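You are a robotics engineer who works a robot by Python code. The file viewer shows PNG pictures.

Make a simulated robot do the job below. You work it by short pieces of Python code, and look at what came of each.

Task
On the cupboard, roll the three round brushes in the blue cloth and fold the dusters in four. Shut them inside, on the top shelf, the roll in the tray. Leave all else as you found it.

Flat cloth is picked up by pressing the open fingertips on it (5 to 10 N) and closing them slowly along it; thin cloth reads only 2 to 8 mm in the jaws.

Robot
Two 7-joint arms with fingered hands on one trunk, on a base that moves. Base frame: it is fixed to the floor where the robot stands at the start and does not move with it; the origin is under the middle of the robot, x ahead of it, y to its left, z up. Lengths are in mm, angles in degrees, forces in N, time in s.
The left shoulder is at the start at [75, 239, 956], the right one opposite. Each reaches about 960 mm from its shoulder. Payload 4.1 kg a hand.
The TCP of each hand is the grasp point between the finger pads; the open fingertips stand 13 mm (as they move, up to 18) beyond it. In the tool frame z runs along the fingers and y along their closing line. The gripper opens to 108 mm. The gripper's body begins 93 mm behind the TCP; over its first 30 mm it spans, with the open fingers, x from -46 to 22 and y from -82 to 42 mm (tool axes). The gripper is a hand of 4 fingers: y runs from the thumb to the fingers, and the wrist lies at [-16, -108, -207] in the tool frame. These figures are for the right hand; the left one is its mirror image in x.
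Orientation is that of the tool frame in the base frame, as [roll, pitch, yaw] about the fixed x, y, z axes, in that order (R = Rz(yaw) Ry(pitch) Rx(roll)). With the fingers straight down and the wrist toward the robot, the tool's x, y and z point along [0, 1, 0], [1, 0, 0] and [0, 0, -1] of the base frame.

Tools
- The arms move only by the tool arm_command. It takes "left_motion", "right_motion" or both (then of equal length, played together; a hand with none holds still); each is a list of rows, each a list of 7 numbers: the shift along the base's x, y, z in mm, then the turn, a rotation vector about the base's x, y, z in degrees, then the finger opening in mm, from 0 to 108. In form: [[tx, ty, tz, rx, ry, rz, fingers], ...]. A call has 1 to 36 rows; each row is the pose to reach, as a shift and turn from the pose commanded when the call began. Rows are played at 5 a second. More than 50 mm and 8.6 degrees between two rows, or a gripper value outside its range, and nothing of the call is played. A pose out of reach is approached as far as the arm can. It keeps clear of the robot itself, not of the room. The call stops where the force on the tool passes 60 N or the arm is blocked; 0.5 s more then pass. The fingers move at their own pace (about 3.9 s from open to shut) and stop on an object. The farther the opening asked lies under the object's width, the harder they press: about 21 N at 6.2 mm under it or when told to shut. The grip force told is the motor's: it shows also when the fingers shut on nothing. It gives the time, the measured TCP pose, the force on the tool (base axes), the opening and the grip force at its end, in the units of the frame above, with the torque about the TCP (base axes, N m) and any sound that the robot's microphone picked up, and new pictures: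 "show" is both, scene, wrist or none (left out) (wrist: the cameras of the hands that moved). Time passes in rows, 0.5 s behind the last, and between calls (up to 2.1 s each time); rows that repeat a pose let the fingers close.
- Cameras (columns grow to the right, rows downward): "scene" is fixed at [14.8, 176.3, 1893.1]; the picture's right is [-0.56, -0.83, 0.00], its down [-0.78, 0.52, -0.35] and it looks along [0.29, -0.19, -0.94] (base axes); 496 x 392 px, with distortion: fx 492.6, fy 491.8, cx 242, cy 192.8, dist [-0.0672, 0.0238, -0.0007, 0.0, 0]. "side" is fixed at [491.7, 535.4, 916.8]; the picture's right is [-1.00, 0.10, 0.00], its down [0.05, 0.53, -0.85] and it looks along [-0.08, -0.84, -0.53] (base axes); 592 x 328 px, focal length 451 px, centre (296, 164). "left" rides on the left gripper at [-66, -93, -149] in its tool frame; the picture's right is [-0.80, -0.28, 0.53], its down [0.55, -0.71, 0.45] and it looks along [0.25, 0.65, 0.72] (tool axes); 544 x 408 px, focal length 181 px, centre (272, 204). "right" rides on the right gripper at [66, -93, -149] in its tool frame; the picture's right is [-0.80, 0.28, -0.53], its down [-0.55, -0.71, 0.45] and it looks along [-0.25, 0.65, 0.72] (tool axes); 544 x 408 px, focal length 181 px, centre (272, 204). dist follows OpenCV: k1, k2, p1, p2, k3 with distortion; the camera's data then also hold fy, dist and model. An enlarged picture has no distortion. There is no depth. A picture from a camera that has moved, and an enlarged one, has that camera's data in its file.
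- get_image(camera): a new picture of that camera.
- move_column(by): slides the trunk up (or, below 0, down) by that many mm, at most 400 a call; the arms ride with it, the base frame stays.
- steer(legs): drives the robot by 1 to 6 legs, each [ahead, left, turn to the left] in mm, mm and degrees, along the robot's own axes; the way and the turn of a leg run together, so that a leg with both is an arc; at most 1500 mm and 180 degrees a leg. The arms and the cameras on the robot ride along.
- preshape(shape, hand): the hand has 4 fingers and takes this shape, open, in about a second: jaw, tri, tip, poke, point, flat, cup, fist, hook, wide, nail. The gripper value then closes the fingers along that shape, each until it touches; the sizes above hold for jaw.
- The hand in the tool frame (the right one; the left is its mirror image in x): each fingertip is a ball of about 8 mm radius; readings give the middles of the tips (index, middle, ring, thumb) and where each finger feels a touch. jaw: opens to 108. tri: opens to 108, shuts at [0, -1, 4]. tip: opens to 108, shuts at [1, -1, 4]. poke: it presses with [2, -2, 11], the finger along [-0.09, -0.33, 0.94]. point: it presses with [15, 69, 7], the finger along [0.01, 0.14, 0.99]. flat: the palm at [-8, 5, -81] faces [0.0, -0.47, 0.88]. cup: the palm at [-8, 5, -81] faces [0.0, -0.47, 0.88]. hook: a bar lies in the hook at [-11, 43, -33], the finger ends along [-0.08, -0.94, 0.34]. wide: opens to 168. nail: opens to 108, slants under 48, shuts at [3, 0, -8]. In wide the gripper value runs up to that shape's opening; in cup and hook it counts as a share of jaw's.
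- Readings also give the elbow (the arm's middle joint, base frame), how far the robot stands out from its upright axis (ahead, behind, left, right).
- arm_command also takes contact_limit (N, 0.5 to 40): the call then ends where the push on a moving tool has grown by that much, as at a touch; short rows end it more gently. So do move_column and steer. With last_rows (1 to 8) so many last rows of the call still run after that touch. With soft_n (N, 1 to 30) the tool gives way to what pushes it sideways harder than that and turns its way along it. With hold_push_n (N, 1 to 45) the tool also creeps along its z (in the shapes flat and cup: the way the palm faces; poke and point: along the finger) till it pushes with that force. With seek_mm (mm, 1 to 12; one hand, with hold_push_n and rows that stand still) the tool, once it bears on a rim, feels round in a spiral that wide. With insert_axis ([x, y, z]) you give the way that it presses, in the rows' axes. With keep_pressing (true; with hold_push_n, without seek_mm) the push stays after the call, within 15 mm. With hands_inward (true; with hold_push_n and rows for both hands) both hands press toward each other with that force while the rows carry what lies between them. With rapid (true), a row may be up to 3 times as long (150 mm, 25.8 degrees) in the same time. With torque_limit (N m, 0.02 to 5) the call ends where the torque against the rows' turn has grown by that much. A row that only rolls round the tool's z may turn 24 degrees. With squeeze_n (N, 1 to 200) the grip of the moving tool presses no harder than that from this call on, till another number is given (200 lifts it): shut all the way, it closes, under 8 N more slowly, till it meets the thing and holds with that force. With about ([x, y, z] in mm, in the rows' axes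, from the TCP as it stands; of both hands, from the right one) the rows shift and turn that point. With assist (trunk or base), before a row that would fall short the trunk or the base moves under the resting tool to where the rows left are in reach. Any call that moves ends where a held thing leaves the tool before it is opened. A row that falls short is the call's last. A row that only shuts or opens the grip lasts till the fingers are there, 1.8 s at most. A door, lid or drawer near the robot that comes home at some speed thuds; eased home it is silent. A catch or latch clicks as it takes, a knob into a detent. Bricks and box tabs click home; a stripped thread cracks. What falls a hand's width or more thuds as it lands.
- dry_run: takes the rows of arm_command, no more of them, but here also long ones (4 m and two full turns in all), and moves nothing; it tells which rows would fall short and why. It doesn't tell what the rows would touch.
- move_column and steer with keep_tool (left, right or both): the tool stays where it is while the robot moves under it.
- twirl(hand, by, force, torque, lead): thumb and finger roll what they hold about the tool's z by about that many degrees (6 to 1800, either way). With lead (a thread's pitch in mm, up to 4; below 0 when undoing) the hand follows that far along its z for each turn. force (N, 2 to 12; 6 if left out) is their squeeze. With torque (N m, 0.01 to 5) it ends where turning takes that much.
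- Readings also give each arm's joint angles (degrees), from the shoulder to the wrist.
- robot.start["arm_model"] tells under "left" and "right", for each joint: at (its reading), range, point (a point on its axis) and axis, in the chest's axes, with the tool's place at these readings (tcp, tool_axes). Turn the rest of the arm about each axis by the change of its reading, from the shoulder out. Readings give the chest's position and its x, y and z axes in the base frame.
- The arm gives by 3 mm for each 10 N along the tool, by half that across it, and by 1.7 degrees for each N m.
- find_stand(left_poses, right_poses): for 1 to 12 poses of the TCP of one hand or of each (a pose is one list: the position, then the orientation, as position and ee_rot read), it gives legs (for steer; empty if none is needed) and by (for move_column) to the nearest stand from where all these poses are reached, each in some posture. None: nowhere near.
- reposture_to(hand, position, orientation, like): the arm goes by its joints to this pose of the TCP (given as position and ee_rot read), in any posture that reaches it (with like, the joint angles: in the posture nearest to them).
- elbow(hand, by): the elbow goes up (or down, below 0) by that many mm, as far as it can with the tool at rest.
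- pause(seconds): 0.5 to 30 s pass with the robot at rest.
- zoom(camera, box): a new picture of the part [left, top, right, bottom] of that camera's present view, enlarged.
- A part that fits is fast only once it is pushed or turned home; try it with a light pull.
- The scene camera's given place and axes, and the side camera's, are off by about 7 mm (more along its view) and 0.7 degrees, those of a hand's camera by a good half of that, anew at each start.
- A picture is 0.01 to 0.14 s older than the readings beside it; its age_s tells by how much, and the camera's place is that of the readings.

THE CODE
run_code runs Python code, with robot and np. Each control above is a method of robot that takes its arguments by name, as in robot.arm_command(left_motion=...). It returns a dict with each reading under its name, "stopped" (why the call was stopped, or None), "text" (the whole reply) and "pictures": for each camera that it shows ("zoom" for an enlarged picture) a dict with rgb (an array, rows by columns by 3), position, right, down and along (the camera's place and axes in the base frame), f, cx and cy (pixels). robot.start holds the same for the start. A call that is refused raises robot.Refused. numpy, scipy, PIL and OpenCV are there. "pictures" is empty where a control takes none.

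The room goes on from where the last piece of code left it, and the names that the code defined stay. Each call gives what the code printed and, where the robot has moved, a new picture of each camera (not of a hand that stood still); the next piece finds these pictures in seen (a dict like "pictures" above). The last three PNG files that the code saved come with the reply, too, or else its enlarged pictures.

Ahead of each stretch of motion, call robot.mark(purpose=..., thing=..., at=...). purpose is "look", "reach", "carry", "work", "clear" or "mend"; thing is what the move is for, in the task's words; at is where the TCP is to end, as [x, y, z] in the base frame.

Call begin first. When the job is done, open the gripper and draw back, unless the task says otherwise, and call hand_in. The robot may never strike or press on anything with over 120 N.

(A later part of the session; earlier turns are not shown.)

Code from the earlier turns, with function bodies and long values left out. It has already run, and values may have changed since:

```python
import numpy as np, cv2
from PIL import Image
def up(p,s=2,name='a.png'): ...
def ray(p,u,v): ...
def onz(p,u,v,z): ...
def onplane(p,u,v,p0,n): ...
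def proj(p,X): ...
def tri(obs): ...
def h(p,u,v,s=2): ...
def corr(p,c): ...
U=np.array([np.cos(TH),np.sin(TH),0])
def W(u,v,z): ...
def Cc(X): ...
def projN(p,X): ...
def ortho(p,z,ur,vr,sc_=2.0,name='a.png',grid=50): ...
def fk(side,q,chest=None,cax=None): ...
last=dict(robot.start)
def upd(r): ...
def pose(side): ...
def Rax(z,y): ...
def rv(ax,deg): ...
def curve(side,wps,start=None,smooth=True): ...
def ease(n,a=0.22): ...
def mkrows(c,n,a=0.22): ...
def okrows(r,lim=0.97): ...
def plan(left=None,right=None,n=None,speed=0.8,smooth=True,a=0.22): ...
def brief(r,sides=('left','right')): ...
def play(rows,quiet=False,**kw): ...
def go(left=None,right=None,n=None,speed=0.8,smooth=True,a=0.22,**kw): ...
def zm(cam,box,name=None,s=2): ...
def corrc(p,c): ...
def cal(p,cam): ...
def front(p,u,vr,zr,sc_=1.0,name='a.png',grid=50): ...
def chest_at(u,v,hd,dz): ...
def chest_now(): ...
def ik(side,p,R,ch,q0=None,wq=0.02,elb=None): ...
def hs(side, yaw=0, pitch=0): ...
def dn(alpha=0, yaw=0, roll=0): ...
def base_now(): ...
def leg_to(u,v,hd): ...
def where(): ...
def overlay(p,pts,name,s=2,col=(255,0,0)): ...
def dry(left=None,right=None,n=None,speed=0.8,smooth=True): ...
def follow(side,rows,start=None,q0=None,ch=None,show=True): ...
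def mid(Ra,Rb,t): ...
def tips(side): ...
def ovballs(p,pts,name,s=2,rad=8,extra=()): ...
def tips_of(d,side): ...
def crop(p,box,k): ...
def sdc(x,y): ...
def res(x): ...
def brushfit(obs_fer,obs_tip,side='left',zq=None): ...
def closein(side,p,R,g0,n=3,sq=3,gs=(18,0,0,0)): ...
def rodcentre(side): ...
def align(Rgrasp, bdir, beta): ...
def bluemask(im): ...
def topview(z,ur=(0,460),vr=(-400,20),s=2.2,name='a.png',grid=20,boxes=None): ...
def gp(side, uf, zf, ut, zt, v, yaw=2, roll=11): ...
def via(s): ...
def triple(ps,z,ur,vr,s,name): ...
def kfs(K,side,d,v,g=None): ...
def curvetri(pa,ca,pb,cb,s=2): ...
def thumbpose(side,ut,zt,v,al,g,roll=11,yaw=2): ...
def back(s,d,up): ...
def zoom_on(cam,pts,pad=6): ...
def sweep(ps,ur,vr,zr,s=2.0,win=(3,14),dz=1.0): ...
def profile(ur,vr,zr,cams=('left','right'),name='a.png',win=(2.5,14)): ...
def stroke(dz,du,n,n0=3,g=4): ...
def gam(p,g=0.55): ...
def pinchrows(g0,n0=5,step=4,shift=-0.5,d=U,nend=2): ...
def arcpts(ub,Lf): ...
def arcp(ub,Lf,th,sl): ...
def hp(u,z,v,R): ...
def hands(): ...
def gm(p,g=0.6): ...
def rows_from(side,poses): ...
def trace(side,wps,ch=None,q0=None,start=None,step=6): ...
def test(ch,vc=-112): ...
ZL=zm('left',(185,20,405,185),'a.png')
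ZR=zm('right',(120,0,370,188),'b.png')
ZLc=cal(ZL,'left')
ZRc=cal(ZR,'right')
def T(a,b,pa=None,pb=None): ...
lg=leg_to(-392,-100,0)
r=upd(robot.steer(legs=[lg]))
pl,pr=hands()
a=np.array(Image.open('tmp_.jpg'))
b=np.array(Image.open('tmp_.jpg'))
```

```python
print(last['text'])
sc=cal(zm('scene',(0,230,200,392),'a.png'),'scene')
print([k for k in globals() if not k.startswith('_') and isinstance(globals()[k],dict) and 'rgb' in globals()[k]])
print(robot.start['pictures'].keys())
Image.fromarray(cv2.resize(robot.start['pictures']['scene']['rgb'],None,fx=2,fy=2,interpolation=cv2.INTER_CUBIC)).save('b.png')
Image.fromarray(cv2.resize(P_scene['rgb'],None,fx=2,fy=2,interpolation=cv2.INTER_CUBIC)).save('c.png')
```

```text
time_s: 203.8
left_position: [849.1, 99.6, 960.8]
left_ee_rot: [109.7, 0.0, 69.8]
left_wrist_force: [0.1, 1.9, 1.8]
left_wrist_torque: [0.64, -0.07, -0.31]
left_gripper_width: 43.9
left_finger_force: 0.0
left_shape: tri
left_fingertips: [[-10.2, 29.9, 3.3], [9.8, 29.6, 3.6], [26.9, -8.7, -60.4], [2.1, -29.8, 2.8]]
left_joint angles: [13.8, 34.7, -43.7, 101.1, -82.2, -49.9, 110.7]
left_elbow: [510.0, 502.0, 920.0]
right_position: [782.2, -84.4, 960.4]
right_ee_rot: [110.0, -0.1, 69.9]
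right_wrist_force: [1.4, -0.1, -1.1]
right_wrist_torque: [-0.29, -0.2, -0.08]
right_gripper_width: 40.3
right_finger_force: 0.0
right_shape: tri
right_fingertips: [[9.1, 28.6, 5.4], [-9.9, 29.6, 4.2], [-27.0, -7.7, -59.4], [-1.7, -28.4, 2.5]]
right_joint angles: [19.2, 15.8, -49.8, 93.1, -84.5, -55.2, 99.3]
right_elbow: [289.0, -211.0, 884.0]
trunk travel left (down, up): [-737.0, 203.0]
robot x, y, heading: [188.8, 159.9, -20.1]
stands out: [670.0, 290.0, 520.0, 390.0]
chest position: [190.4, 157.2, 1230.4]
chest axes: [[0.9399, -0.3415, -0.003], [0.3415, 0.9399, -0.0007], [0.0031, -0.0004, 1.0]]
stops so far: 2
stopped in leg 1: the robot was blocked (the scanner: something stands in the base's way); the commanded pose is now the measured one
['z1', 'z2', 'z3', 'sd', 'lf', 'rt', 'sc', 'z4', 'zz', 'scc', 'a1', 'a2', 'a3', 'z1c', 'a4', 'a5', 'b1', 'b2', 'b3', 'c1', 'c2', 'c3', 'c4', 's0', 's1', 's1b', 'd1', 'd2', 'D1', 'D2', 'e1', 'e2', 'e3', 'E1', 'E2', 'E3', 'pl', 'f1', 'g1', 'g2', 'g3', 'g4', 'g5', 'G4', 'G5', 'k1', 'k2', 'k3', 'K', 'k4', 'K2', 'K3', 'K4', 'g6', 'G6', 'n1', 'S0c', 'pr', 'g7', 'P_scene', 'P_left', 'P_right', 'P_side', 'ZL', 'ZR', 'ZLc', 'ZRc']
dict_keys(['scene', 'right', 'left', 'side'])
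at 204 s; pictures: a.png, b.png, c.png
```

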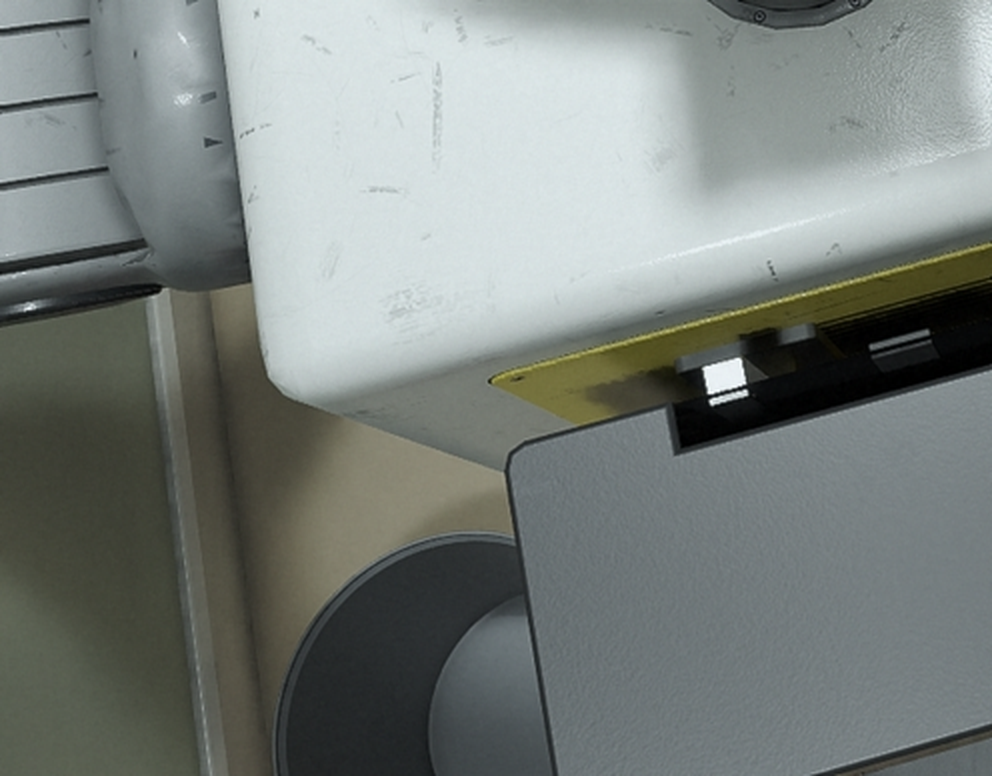

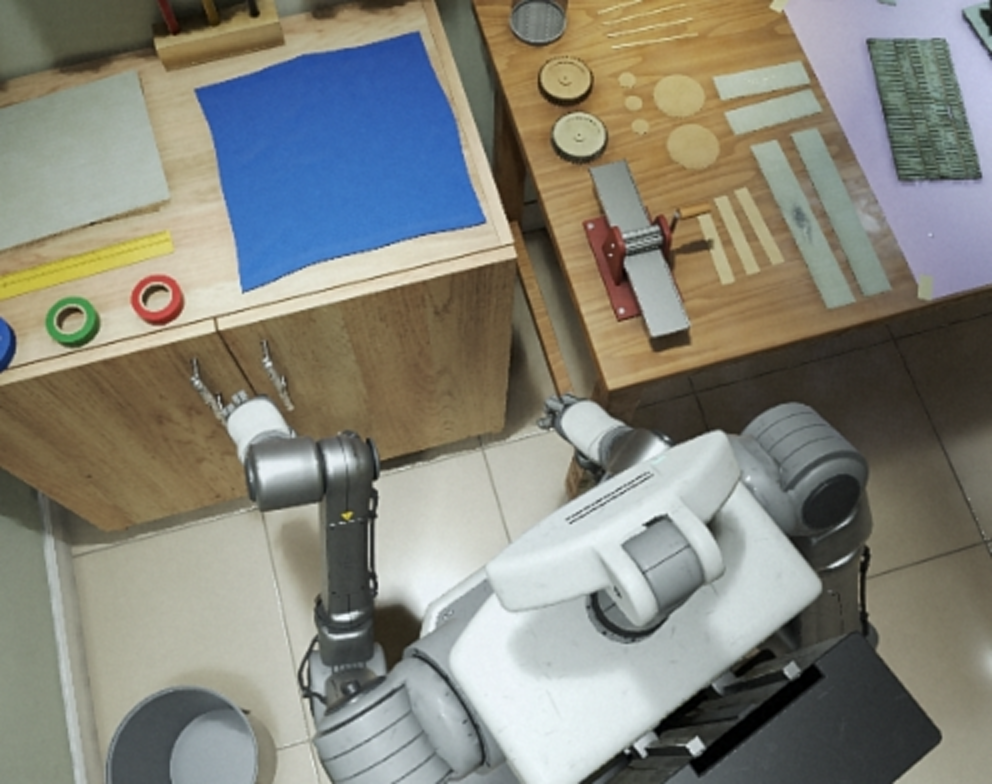

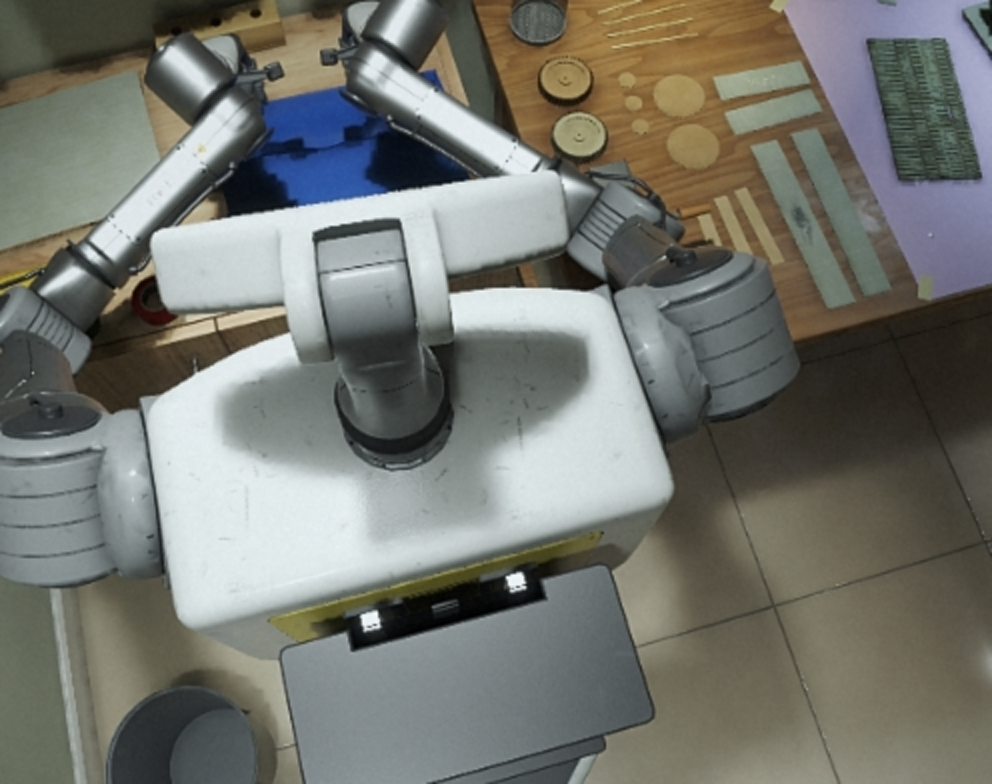

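```python
S0_=cal(robot.start['pictures']['scene'],'scene')
def fitc(P):
    P=np.array(P)[:,:2]; A=np.c_[2*P,np.ones(len(P))]; s=np.linalg.lstsq(A,(P**2).sum(1),rcond=None)[0]; return s[:2].round(),round(np.sqrt(s[2]+s[0]**2+s[1]**2))
rim=[(106,765),(120,722),(150,696),(190,686),(230,700),(255,735),(259,765)]
bot=[(171,770),(178,735),(200,712),(225,708)]
for z in (250,300,350): print('rim z',z,fitc([Cc(onz(*h(S0_,*p),z)) for p in rim]))
print('bottom',fitc([Cc(onz(*h(S0_,*p),5)) for p in bot]))
sc2=cal(zm('scene',(230,260,360,392),'a.png'),'scene')
```

```text
rim z 250 (array([-462.,  266.]), 122)
rim z 300 (array([-465.,  253.]), 118)
rim z 350 (array([-468.,  239.]), 114)
bottom (array([-447.,  268.]), 86)
at 204 s; pictures: a.png
```

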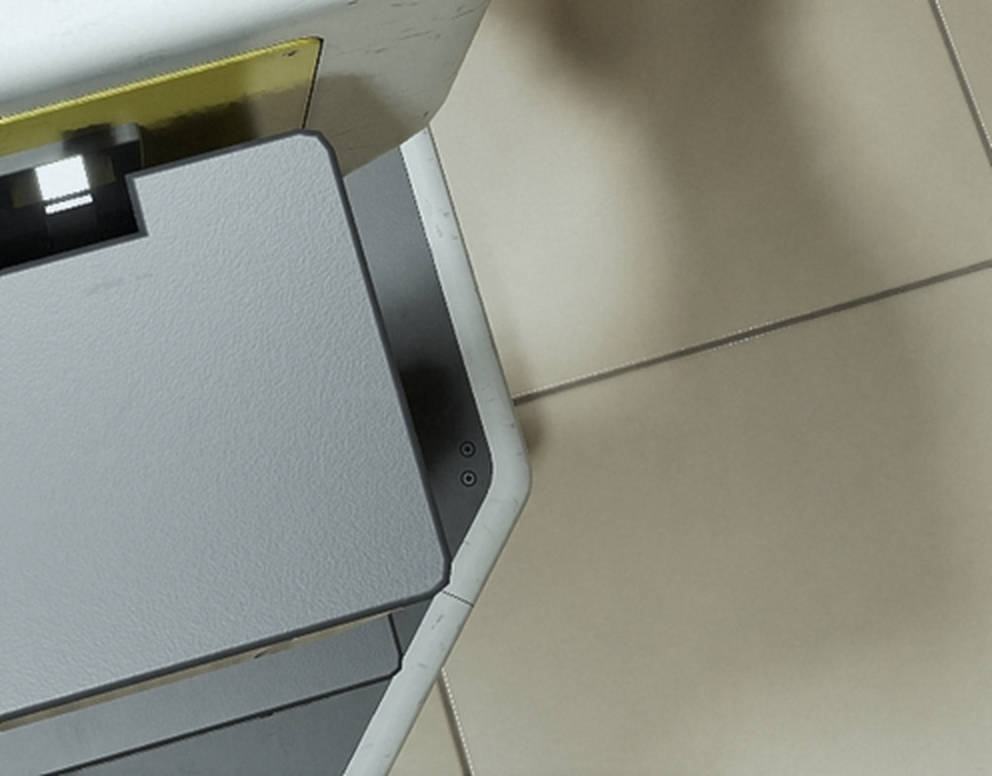

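```python
def railpath(v,v0,final=False,du=0,dz=0,yaw=0,g=56):
    w=[(W(250,(v+v0)/2,1040),dn(95,yaw,0),g),(W(285,v,1090),dn(115,yaw,0),g),(W(310+du,v,1105+dz),dn(125,yaw,0),g)]
    if final: w.append((W(347+du,v,1121+dz),dn(128,yaw,0),g))
    return w
L=railpath(73,23,True); R_=railpath(-128,-173,True)
dry(L,R_); rows=plan(L,R_); follow('right',rows['right']); follow('left',rows['left']);
```

```text
11 rows: every row is in reach
   [ 20.  16. -50.  92. -87. -56. 102.] 0.0 0.0 [-179. -460.  887.] [   4. -186.  928.]
   [  29.   17.  -53.   83. -103.  -65.  116.] 0.0 0.0 [-126. -455.  913.] [  43. -170.  916.]
   [  41.   13.  -53.   65. -116.  -78.  131.] 0.0 0.0 [ -62. -418.  956.] [ 125. -147.  906.]
   [  55.    5.  -51.   33. -123.  -95.  149.] 0.0 0.0 [  -7. -345. 1019.] [ 232. -144.  904.]
   [  58.    3.  -49.   24. -123.  -97.  154.] 0.0 0.0 [   1. -324. 1036.] [ 251. -144.  908.]
   [ 14.  35. -44. 100. -86. -51. 114.] 0.0 0.0 [-217.  290.  923.] [  5.  43. 927.]
   [  20.   38.  -44.   93. -102.  -61.  131.] 0.0 0.0 [-181.  303.  947.] [ 44.  61. 916.]
   [  29.   38.  -44.   78. -115.  -75.  147.] 0.0 0.0 [-127.  292.  973.] [125.  86. 906.]
   [  42.   30.  -43.   52. -123.  -90.  161.] 0.0 0.0 [ -52.  232. 1001.] [232.  89. 904.]
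   [  45.   29.  -42.   47. -123.  -91.  164.] 0.0 0.0 [ -39.  218. 1009.] [251.  89. 908.]
at 204 s; pictures: scene, side
```

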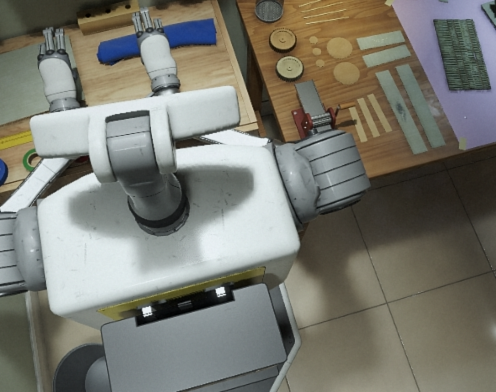

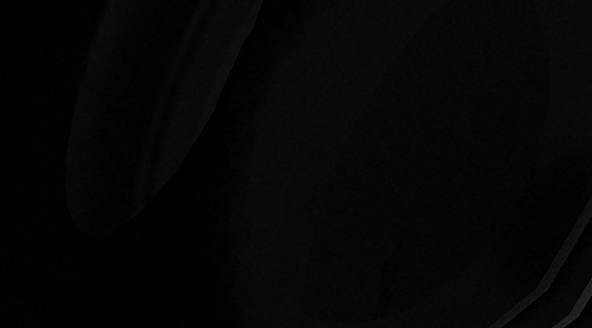

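```python
robot.mark(purpose='reach',thing='white duster',at=W(347,-128,1121).tolist())
r=go(railpath(73,23,dz=2),railpath(-128,-173,dz=2))
ZL=zm('left',(200,60,544,318),'a.png'); ZR=zm('right',(0,60,344,318),'b.png')
ZLc=cal(ZL,'left'); ZRc=cal(ZR,'right')
```

```text
t 207.0 stopped None
left C [ 309.2   73.1 1106.4] rot [55.1, 0.2, 70.3] F [0.8, 4.1, 1.5] w 55.1 gf 0.0 q [37.2, 32.4, -41.5, 61.0, -123.0, -86.4, 157.1] elb [-79.9 250.5 987. ]
right C [ 309.8 -127.6 1107.3] rot [55.0, 0.1, 70.3] F [3.2, 1.0, -4.7] w 54.1 gf 0.1 q [49.6, 8.6, -51.2, 44.8, -123.4, -90.5, 143.3] elb [ -25.  -374.2  996. ]
  | left joints allow a turn about the tool's z of: [160.0, -20.0]
  | right joints allow a turn about the tool's z of: [30.0, -100.0]
  | stops so far: 2
at 207 s; pictures: scene, right, left, side, a.png, b.png
```

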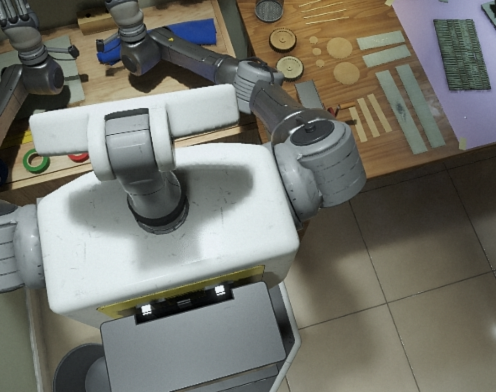

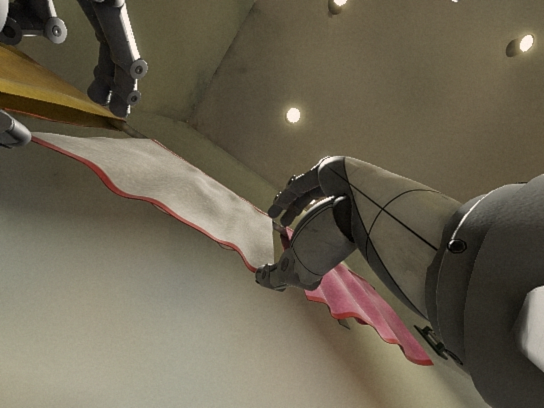

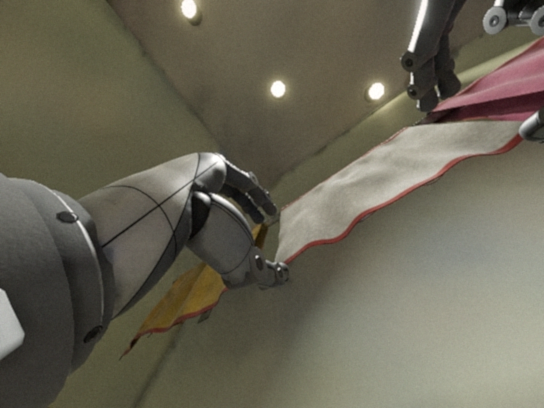

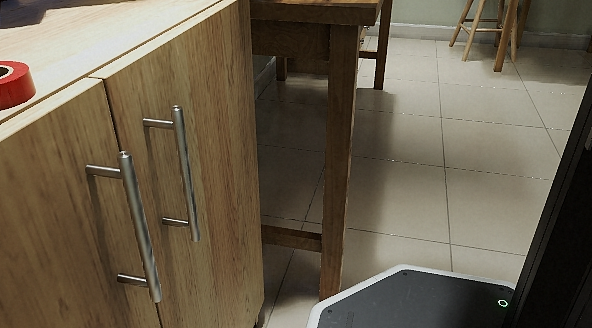

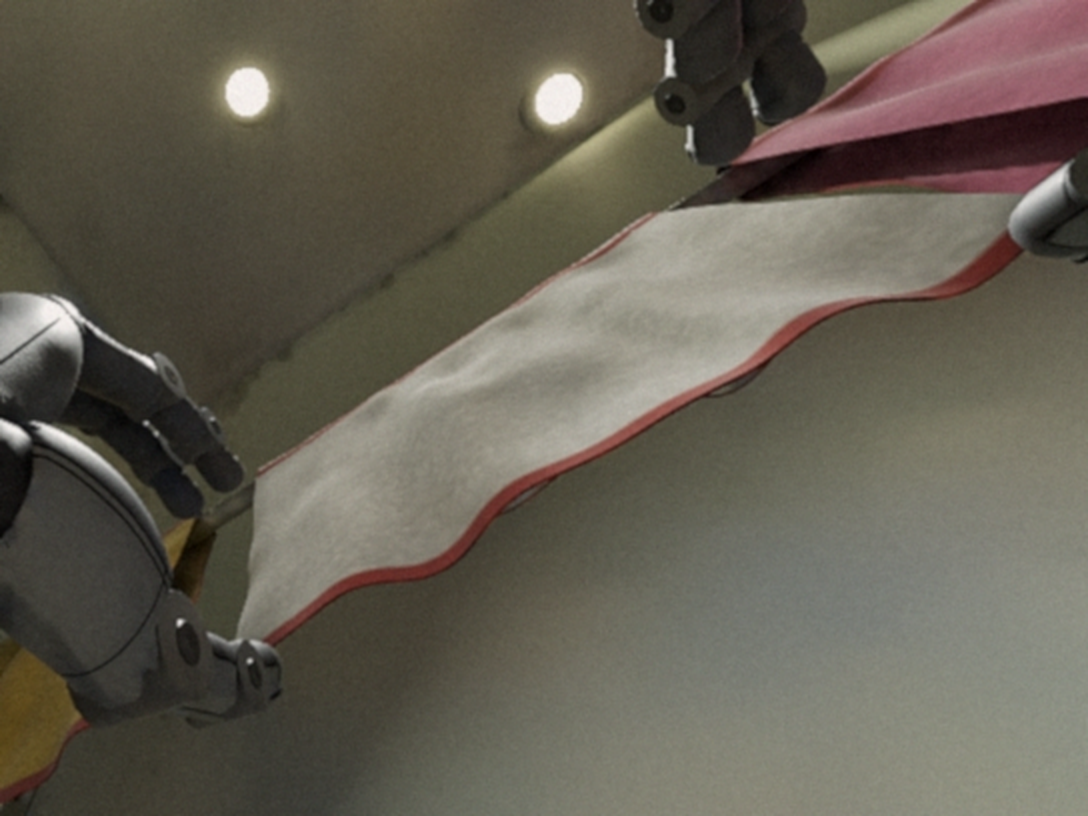

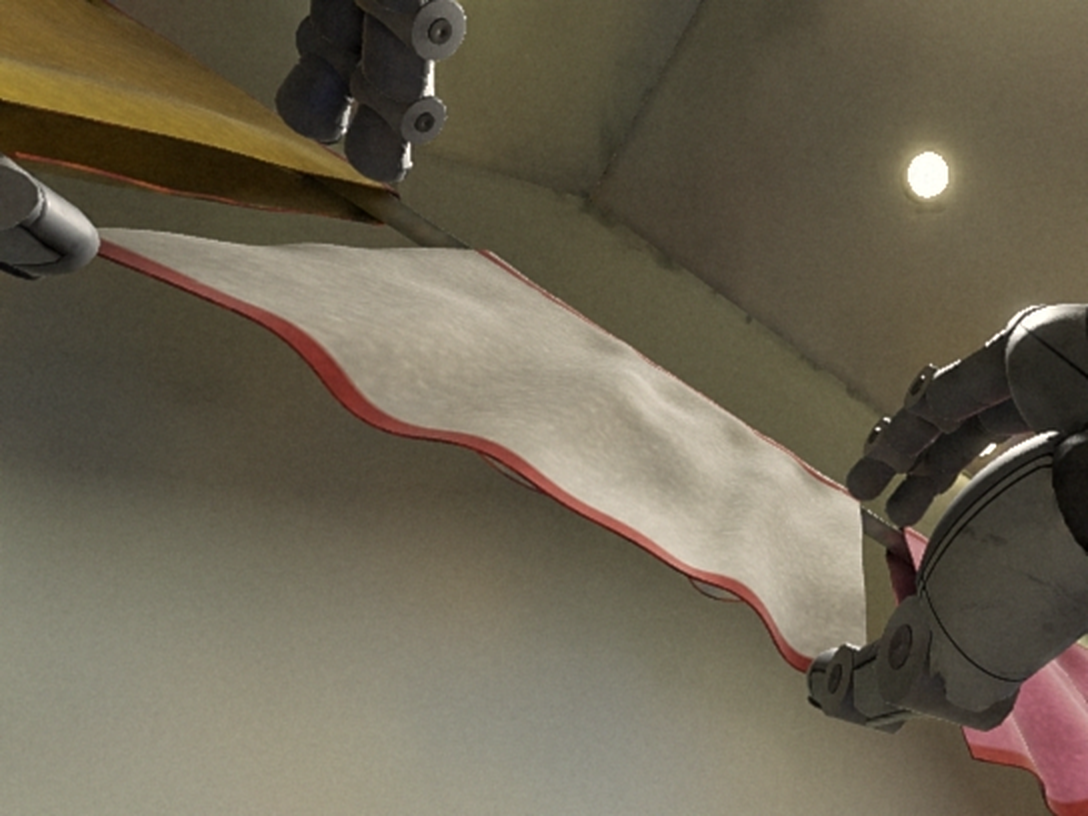

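```python
print('L cam'); 
for p in [(272,644),(345,590),(425,578),(470,550),(515,497),(620,447),(740,377),(830,317),(950,296),(1020,252)]: print(Cc(onz(*h(ZLc,*p),1101)).round(1))
print('R cam')
for p in [(100,256),(190,291),(275,333),(335,398),(395,434),(480,452),(600,525),(700,580),(745,600),(790,666)]: print(Cc(onz(*h(ZRc,*p),1101)).round(1))
pl,pr=hands()
triple([gm(pl),gm(pr)],1099,(280,420),(-480,420),1.2,'a.png')
YL=cal(zm('left',(100,240,260,380),'b.png'),'left'); PR=cal(zm('right',(285,250,465,385),'c.png'),'right')
print([Cc(t).round(1) for t in tips('right')],[Cc(t).round(1) for t in tips('left')])
```

```text
L cam
[ 341.7   76.8 1101. ]
[ 337.7   45.1 1101. ]
[ 348.1   22.  1101. ]
[ 347.2    5.7 1101. ]
[ 339.1  -13.6 1101. ]
[ 341.9  -44.4 1101. ]
[ 341.4  -77.9 1101. ]
[ 339.2 -101.3 1101. ]
[ 350.8 -125.6 1101. ]
[ 349.5 -141.1 1101. ]
R cam
[ 343.6   83.5 1101. ]
[ 339.8   64.2 1101. ]
[ 338.3   44.2 1101. ]
[ 346.5   25.7 1101. ]
[ 347.3    9.  1101. ]
[ 339.1  -11.9 1101. ]
[ 340.7  -50.3 1101. ]
[ 340.3  -84.7 1101. ]
[ 338.6 -100.4 1101. ]
[ 351.9 -126.8 1101. ]
[array([ 293.4, -119.1, 1139.5]), array([ 292.4, -136.7, 1139. ]), array([ 265.7, -154.8, 1067. ]), array([ 333.2, -130.8, 1079.7])] [array([ 293.7,   64.4, 1137.1]), array([ 292.3,   83.4, 1136.7]), array([ 264.5,   99.7, 1064.6]), array([ 332.5,   76.2, 1078.8])]
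at 207 s; pictures: a.png, b.png, c.png
```

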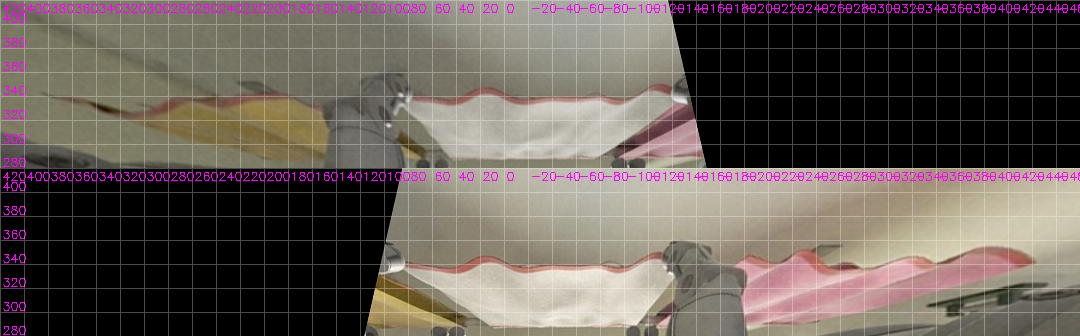

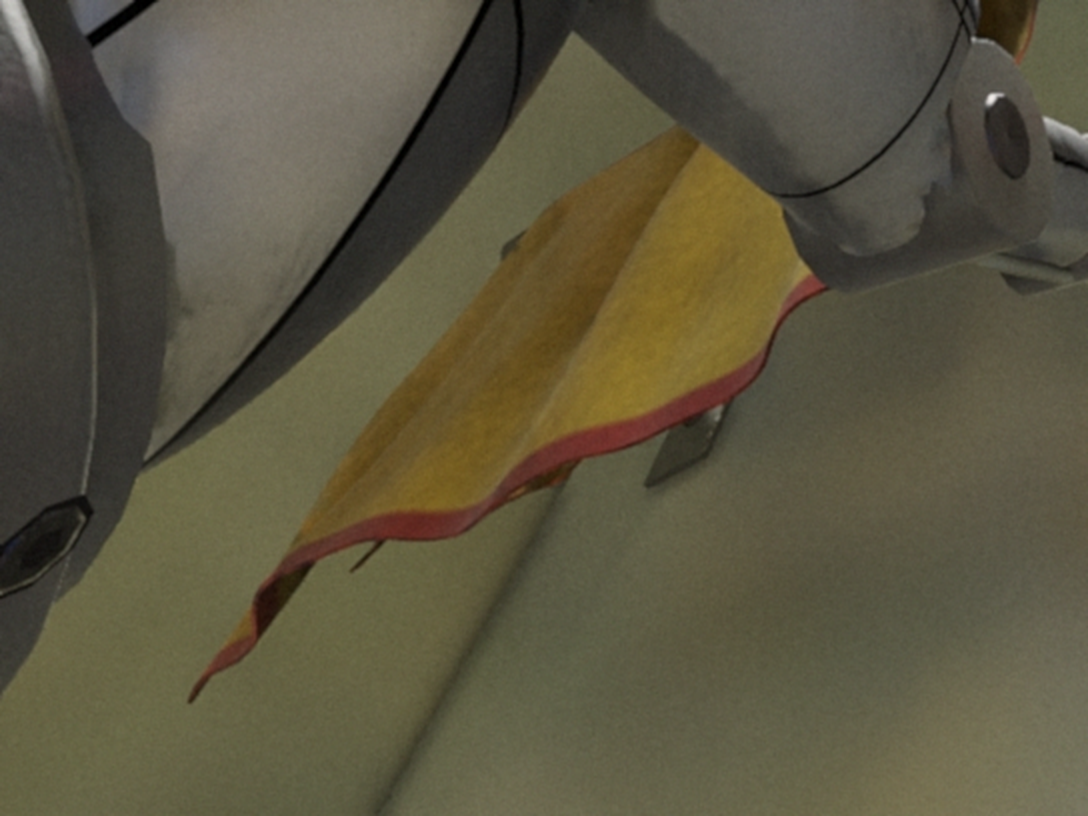

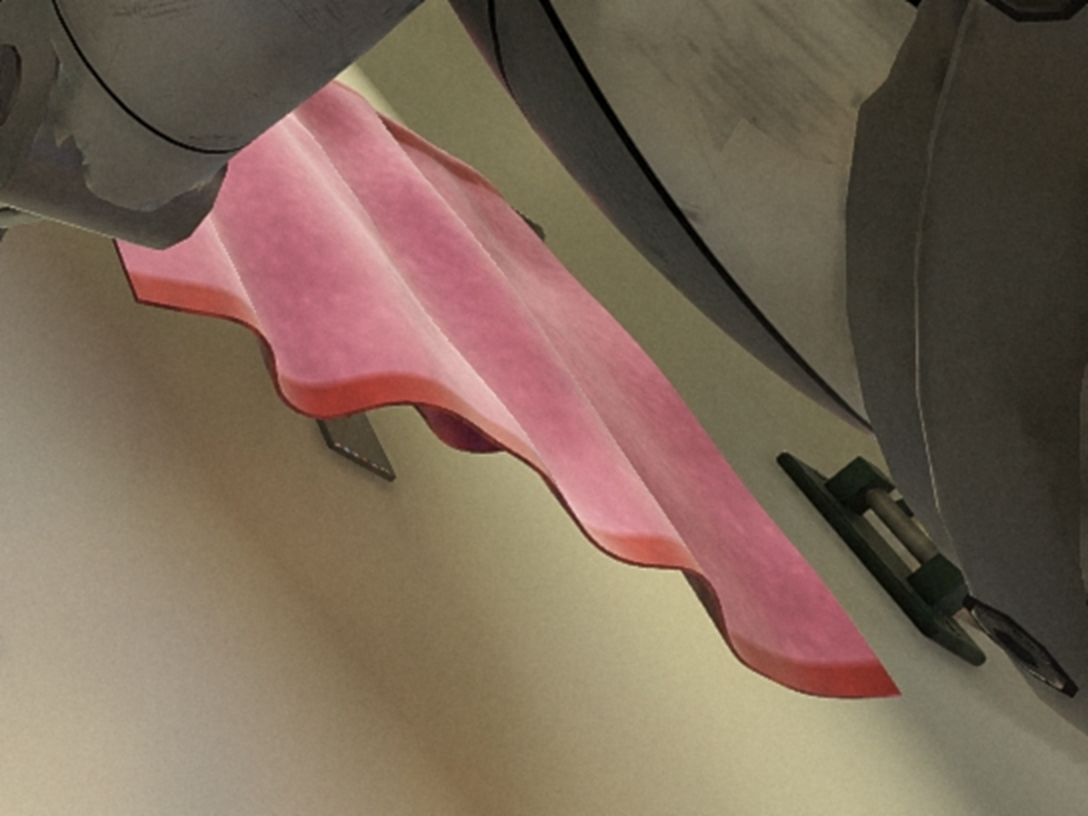

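```python
def grab(L,R_,n,g0,sq=15,step=5.5,**kw):
    rows=plan(L,R_,n=n)
    gs=list(np.arange(g0-step,0,-step))+[0,0]
    for s in rows: rows[s]=np.vstack([rows[s]]+[np.r_[rows[s][-1,:6],g] for g in gs])
    return play(rows,squeeze_n=sq,**kw)
r=grab([(W(340,74,1121),dn(128,0,0),52)],[(W(350,-128,1121),dn(128,0,0),52)],5,52)
print(last['left_fingertips'],last['right_fingertips'])
ZL=zm('left',(200,60,544,318),'a.png'); ZR=zm('right',(0,60,344,318),'b.png')
```

```text
t 213.2 stopped None
left C [ 340.5   73.3 1121.4] rot [52.2, -0.1, 69.9] F [-1.4, 3.3, 1.7] w 5.6 gf 15.3 q [42.8, 29.7, -41.0, 50.8, -124.2, -89.5, 162.4] elb [ -49.9  226.2 1005. ]
right C [ 350.5 -128.3 1120.6] rot [52.1, 0.1, 70.2] F [1.6, 1.9, -4.0] w 7.6 gf 14.6 q [57.6, 3.2, -48.5, 25.2, -123.9, -96.6, 153.3] elb [  -1.6 -327.4 1036. ]
  | left_mean force: [-0.62, 3.58, 1.21]
  | right_mean force: [3.25, 1.28, -4.5]
  | left joints allow a turn about the tool's z of: [160.0, -10.0]
  | right joints allow a turn about the tool's z of: [10.0, -110.0]
  | stops so far: 2
[[-8.4, 9.2, 3.5], [10.7, 6.8, 2.9], [26.9, -3.6, -71.2], [-2.1, -3.2, 1.1]] [[9.6, 12.6, 3.9], [-9.6, 8.1, 2.6], [-26.8, -4.2, -70.7], [1.5, -2.6, 0.1]]
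at 214 s; pictures: scene, right, left, side, a.png, b.png
```

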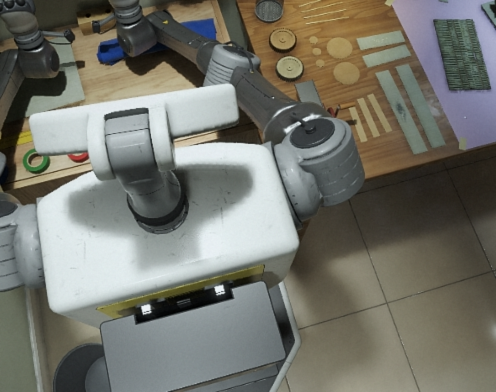

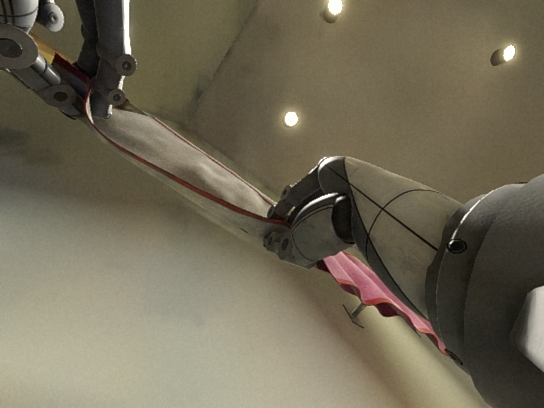

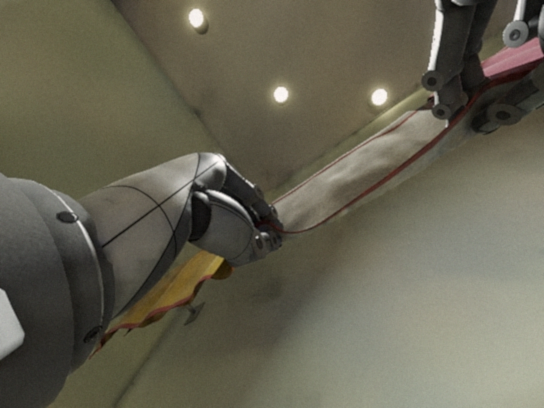

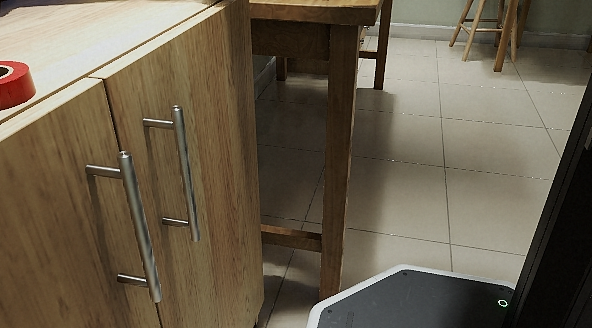

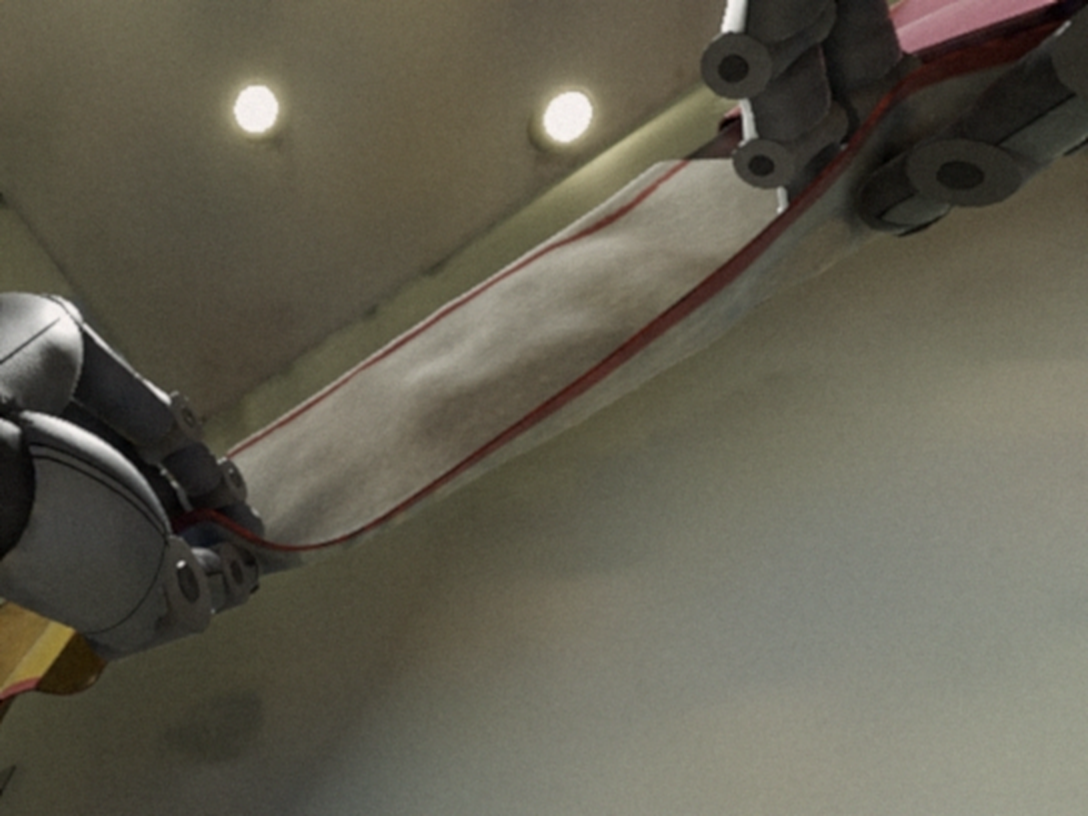

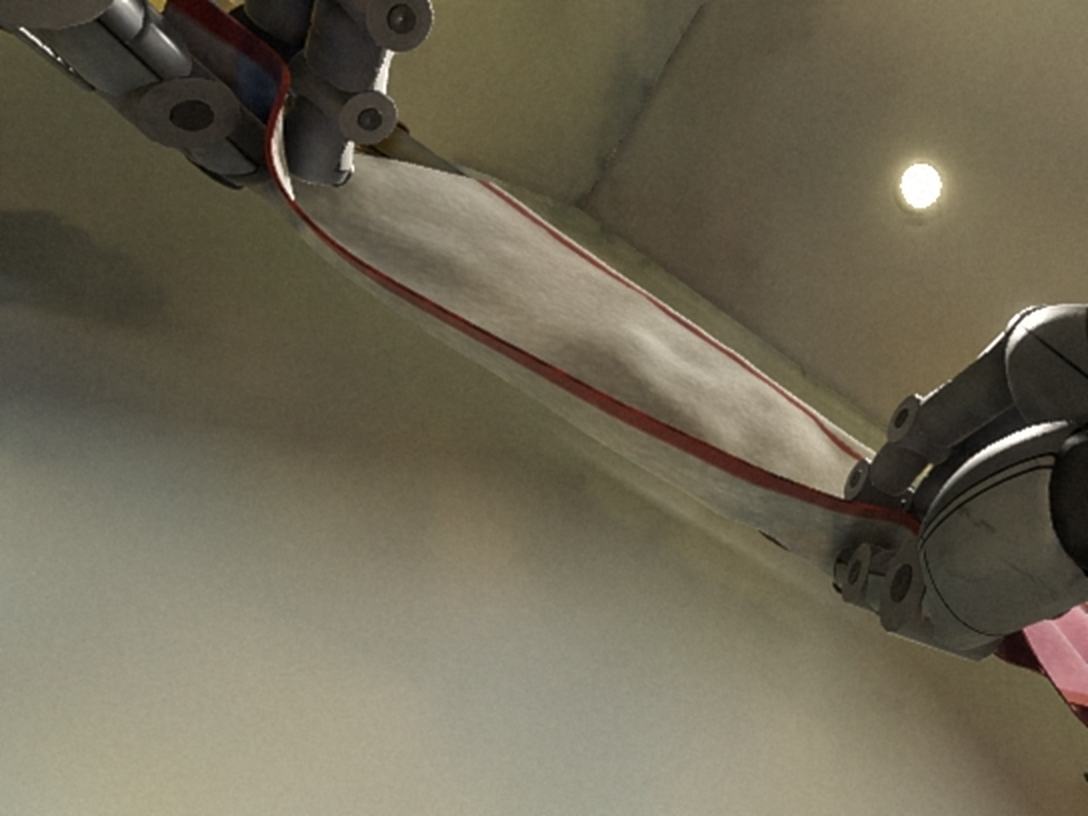

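```python
def pair(path,hw=101,g=0):
    return [(W(u,v+hw,z),dn(a,y,0),g) for u,v,z,a,y in path],[(W(u,v-hw,z),dn(a,y,0),g) for u,v,z,a,y in path]
L,R_=pair([(260,-27,1108,116,0),(160,-27,1112,102,0),(75,-40,1130,90,0),(45,-112,1128,86,0)])
rows=plan(L,R_,n=20); dry(L,R_,n=20); follow('right',rows['right']); follow('left',rows['left']);
```

```text
20 rows: every row is in reach
   [  56.    5.  -49.   30. -124.  -95.  151.] 0.0 0.0 [  -2. -339. 1024.] [ 243. -145.  908.]
   [  46.   12.  -52.   56. -121.  -84.  137.] 0.0 0.0 [ -34. -398.  979.] [ 170. -145.  912.]
   [  37.   15.  -54.   78. -116.  -75.  122.] 0.0 0.0 [ -78. -436.  943.] [  80. -144.  930.]
   [  29.   16.  -55.   95. -110.  -68.  108.] 0.0 0.0 [-125. -451.  911.] [  -8. -144.  958.]
   [  21.   15.  -57.  111. -103.  -64.   91.] 0.0 0.0 [-177. -450.  884.] [ -92. -150.  999.]
   [ 14.  15. -59. 122. -98. -62.  80.] 0.0 0.0 [-223. -456.  869.] [-151. -173. 1027.]
   [ 10.  22. -58. 129. -95. -62.  79.] 0.0 0.0 [-248. -502.  874.] [-168. -222. 1034.]
   [ 10.  23. -58. 130. -94. -62.  79.] 0.0 0.0 [-251. -509.  876.] [-169. -229. 1034.]
   [  41.   31.  -41.   54. -124.  -88.  161.] 0.0 0.0 [-53. 235. 999.] [232.  90. 909.]
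   [  33.   37.  -42.   73. -119.  -80.  151.] 0.0 0.0 [-105.  281.  980.] [159.  90. 913.]
   [  23.   42.  -42.   92. -113.  -72.  140.] 0.0 0.0 [-164.  323.  971.] [ 71.  91. 933.]
   [  15.   47.  -41.  109. -105.  -66.  128.] 0.0 0.0 [-219.  352.  969.] [-14.  90. 961.]
   [  7.  49. -41. 125. -97. -62. 114.] 0.0 0.0 [-267.  366.  968.] [ -96.   84. 1002.]
   [  3.  46. -45. 135. -92. -61. 100.] 0.0 0.0 [-291.  351.  949.] [-152.   60. 1027.]
   [  5.  36. -50. 136. -92. -60.  88.] 0.0 0.0 [-282.  298.  910.] [-168.   12. 1034.]
   [  5.  35. -51. 135. -92. -60.  87.] 0.0 0.0 [-280.  290.  905.] [-169.    5. 1034.]
at 216 s; pictures: scene, right, side
```

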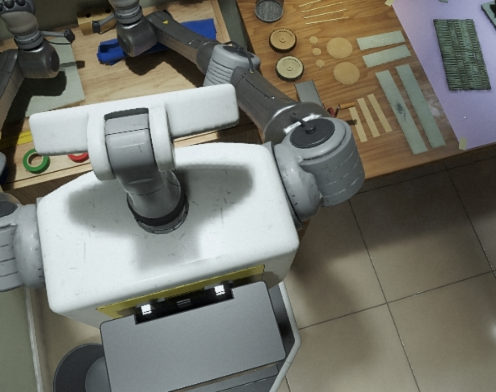

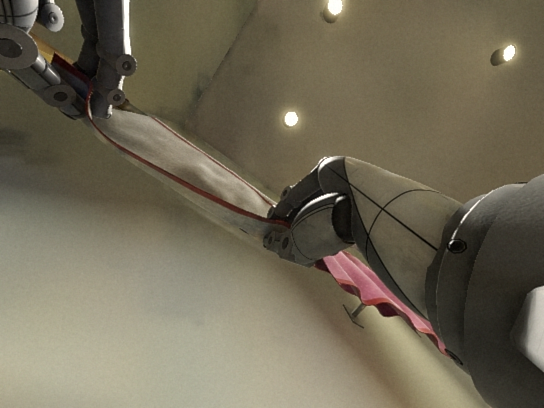

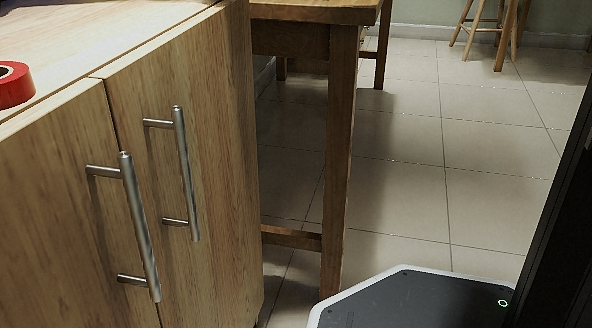

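```python
robot.mark(purpose='carry',thing='white duster',at=W(45,-213,1134).tolist())
L,R_=pair([(260,-27,1110,116,0),(160,-27,1118,102,0),(75,-40,1136,90,0),(45,-112,1134,86,0)])
r=go(L,R_,n=20)
sc=cal(zm('scene',(0,0,260,205),'a.png'),'scene')
```

```text
t 221.2 stopped None
left C [  45.   -10.7 1133.8] rot [93.5, 0.1, 69.8] F [-0.2, 1.3, 2.1] w 5.0 gf 15.4 q [4.8, 34.3, -49.5, 135.6, -91.6, -58.5, 87.2] elb [-285.5  286.6  904. ]
right C [  44.2 -213.1 1134.2] rot [94.0, 0.0, 69.6] F [1.4, 2.6, -1.1] w 4.0 gf 15.1 q [8.5, 21.0, -55.8, 130.5, -94.1, -59.2, 77.6] elb [-262.  -498.2  871. ]
  | left joints allow a turn about the tool's z of: [40.0, -40.0]
  | right joints allow a turn about the tool's z of: [40.0, -50.0]
  | stops so far: 2
at 221 s; pictures: scene, right, left, side, a.png
```

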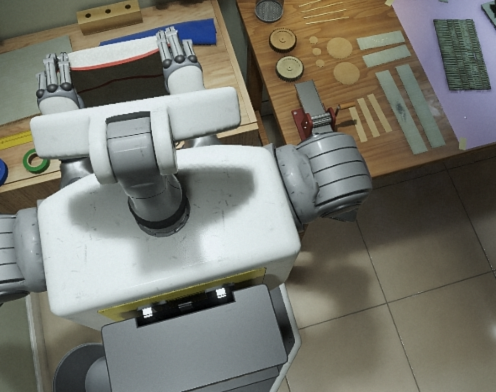

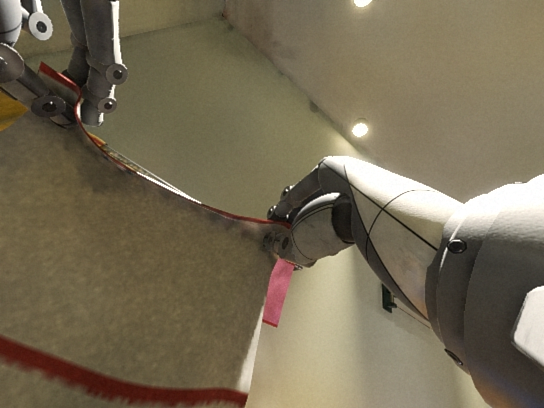

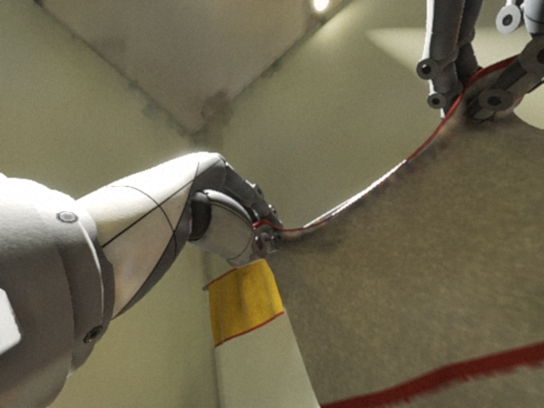

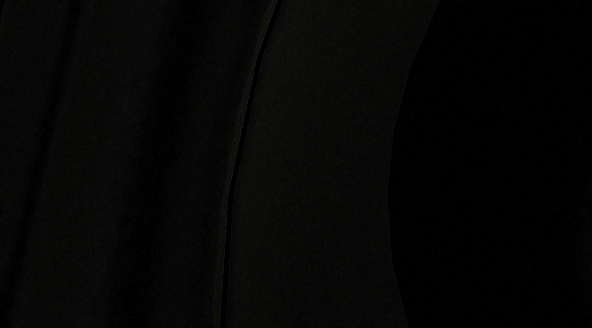

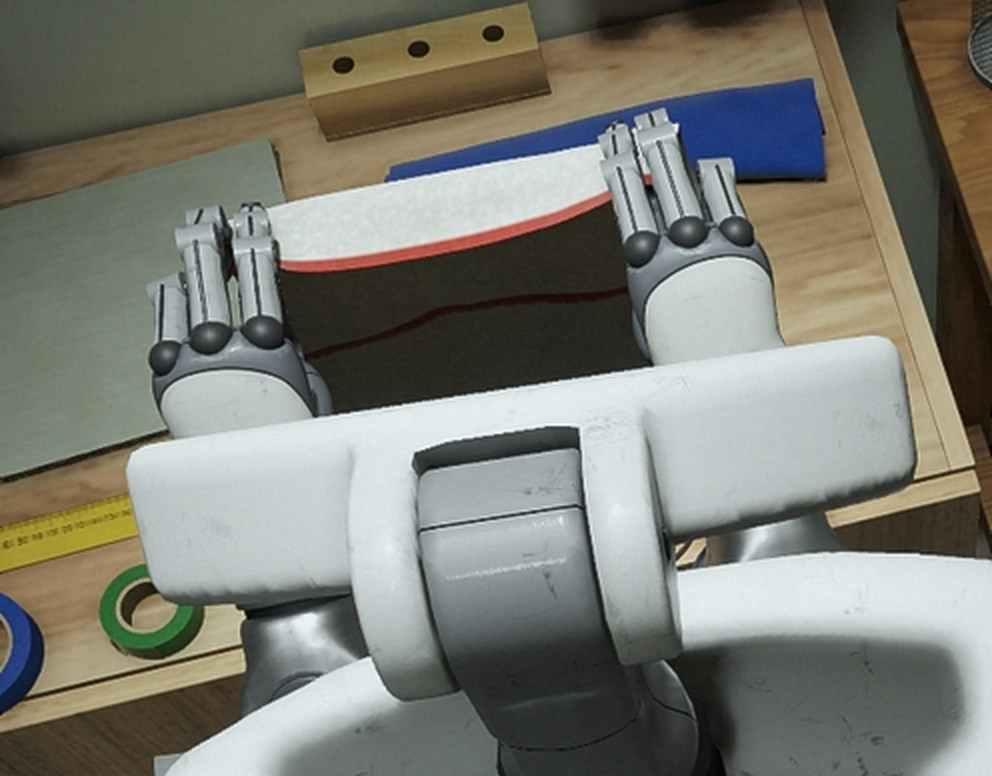

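```python
pl,pr=hands()
Image.fromarray(np.hstack([cv2.resize(gam(pl,0.6),None,fx=1.5,fy=1.5),cv2.resize(gam(pr,0.6),None,fx=1.5,fy=1.5)])).save('b.png')
# stripe from the scene camera and the hand cameras
for u in (50,60,70):
    print(u,'L',Cc(onplane(pl,321,405,W(u,0,0),U)).round() if 'onplane' in globals() else None)
```

```text
50 L [  50.   -2. 1008.]
60 L [  60.    3. 1006.]
70 L [  70.    7. 1003.]
at 223 s; pictures: b.png
```

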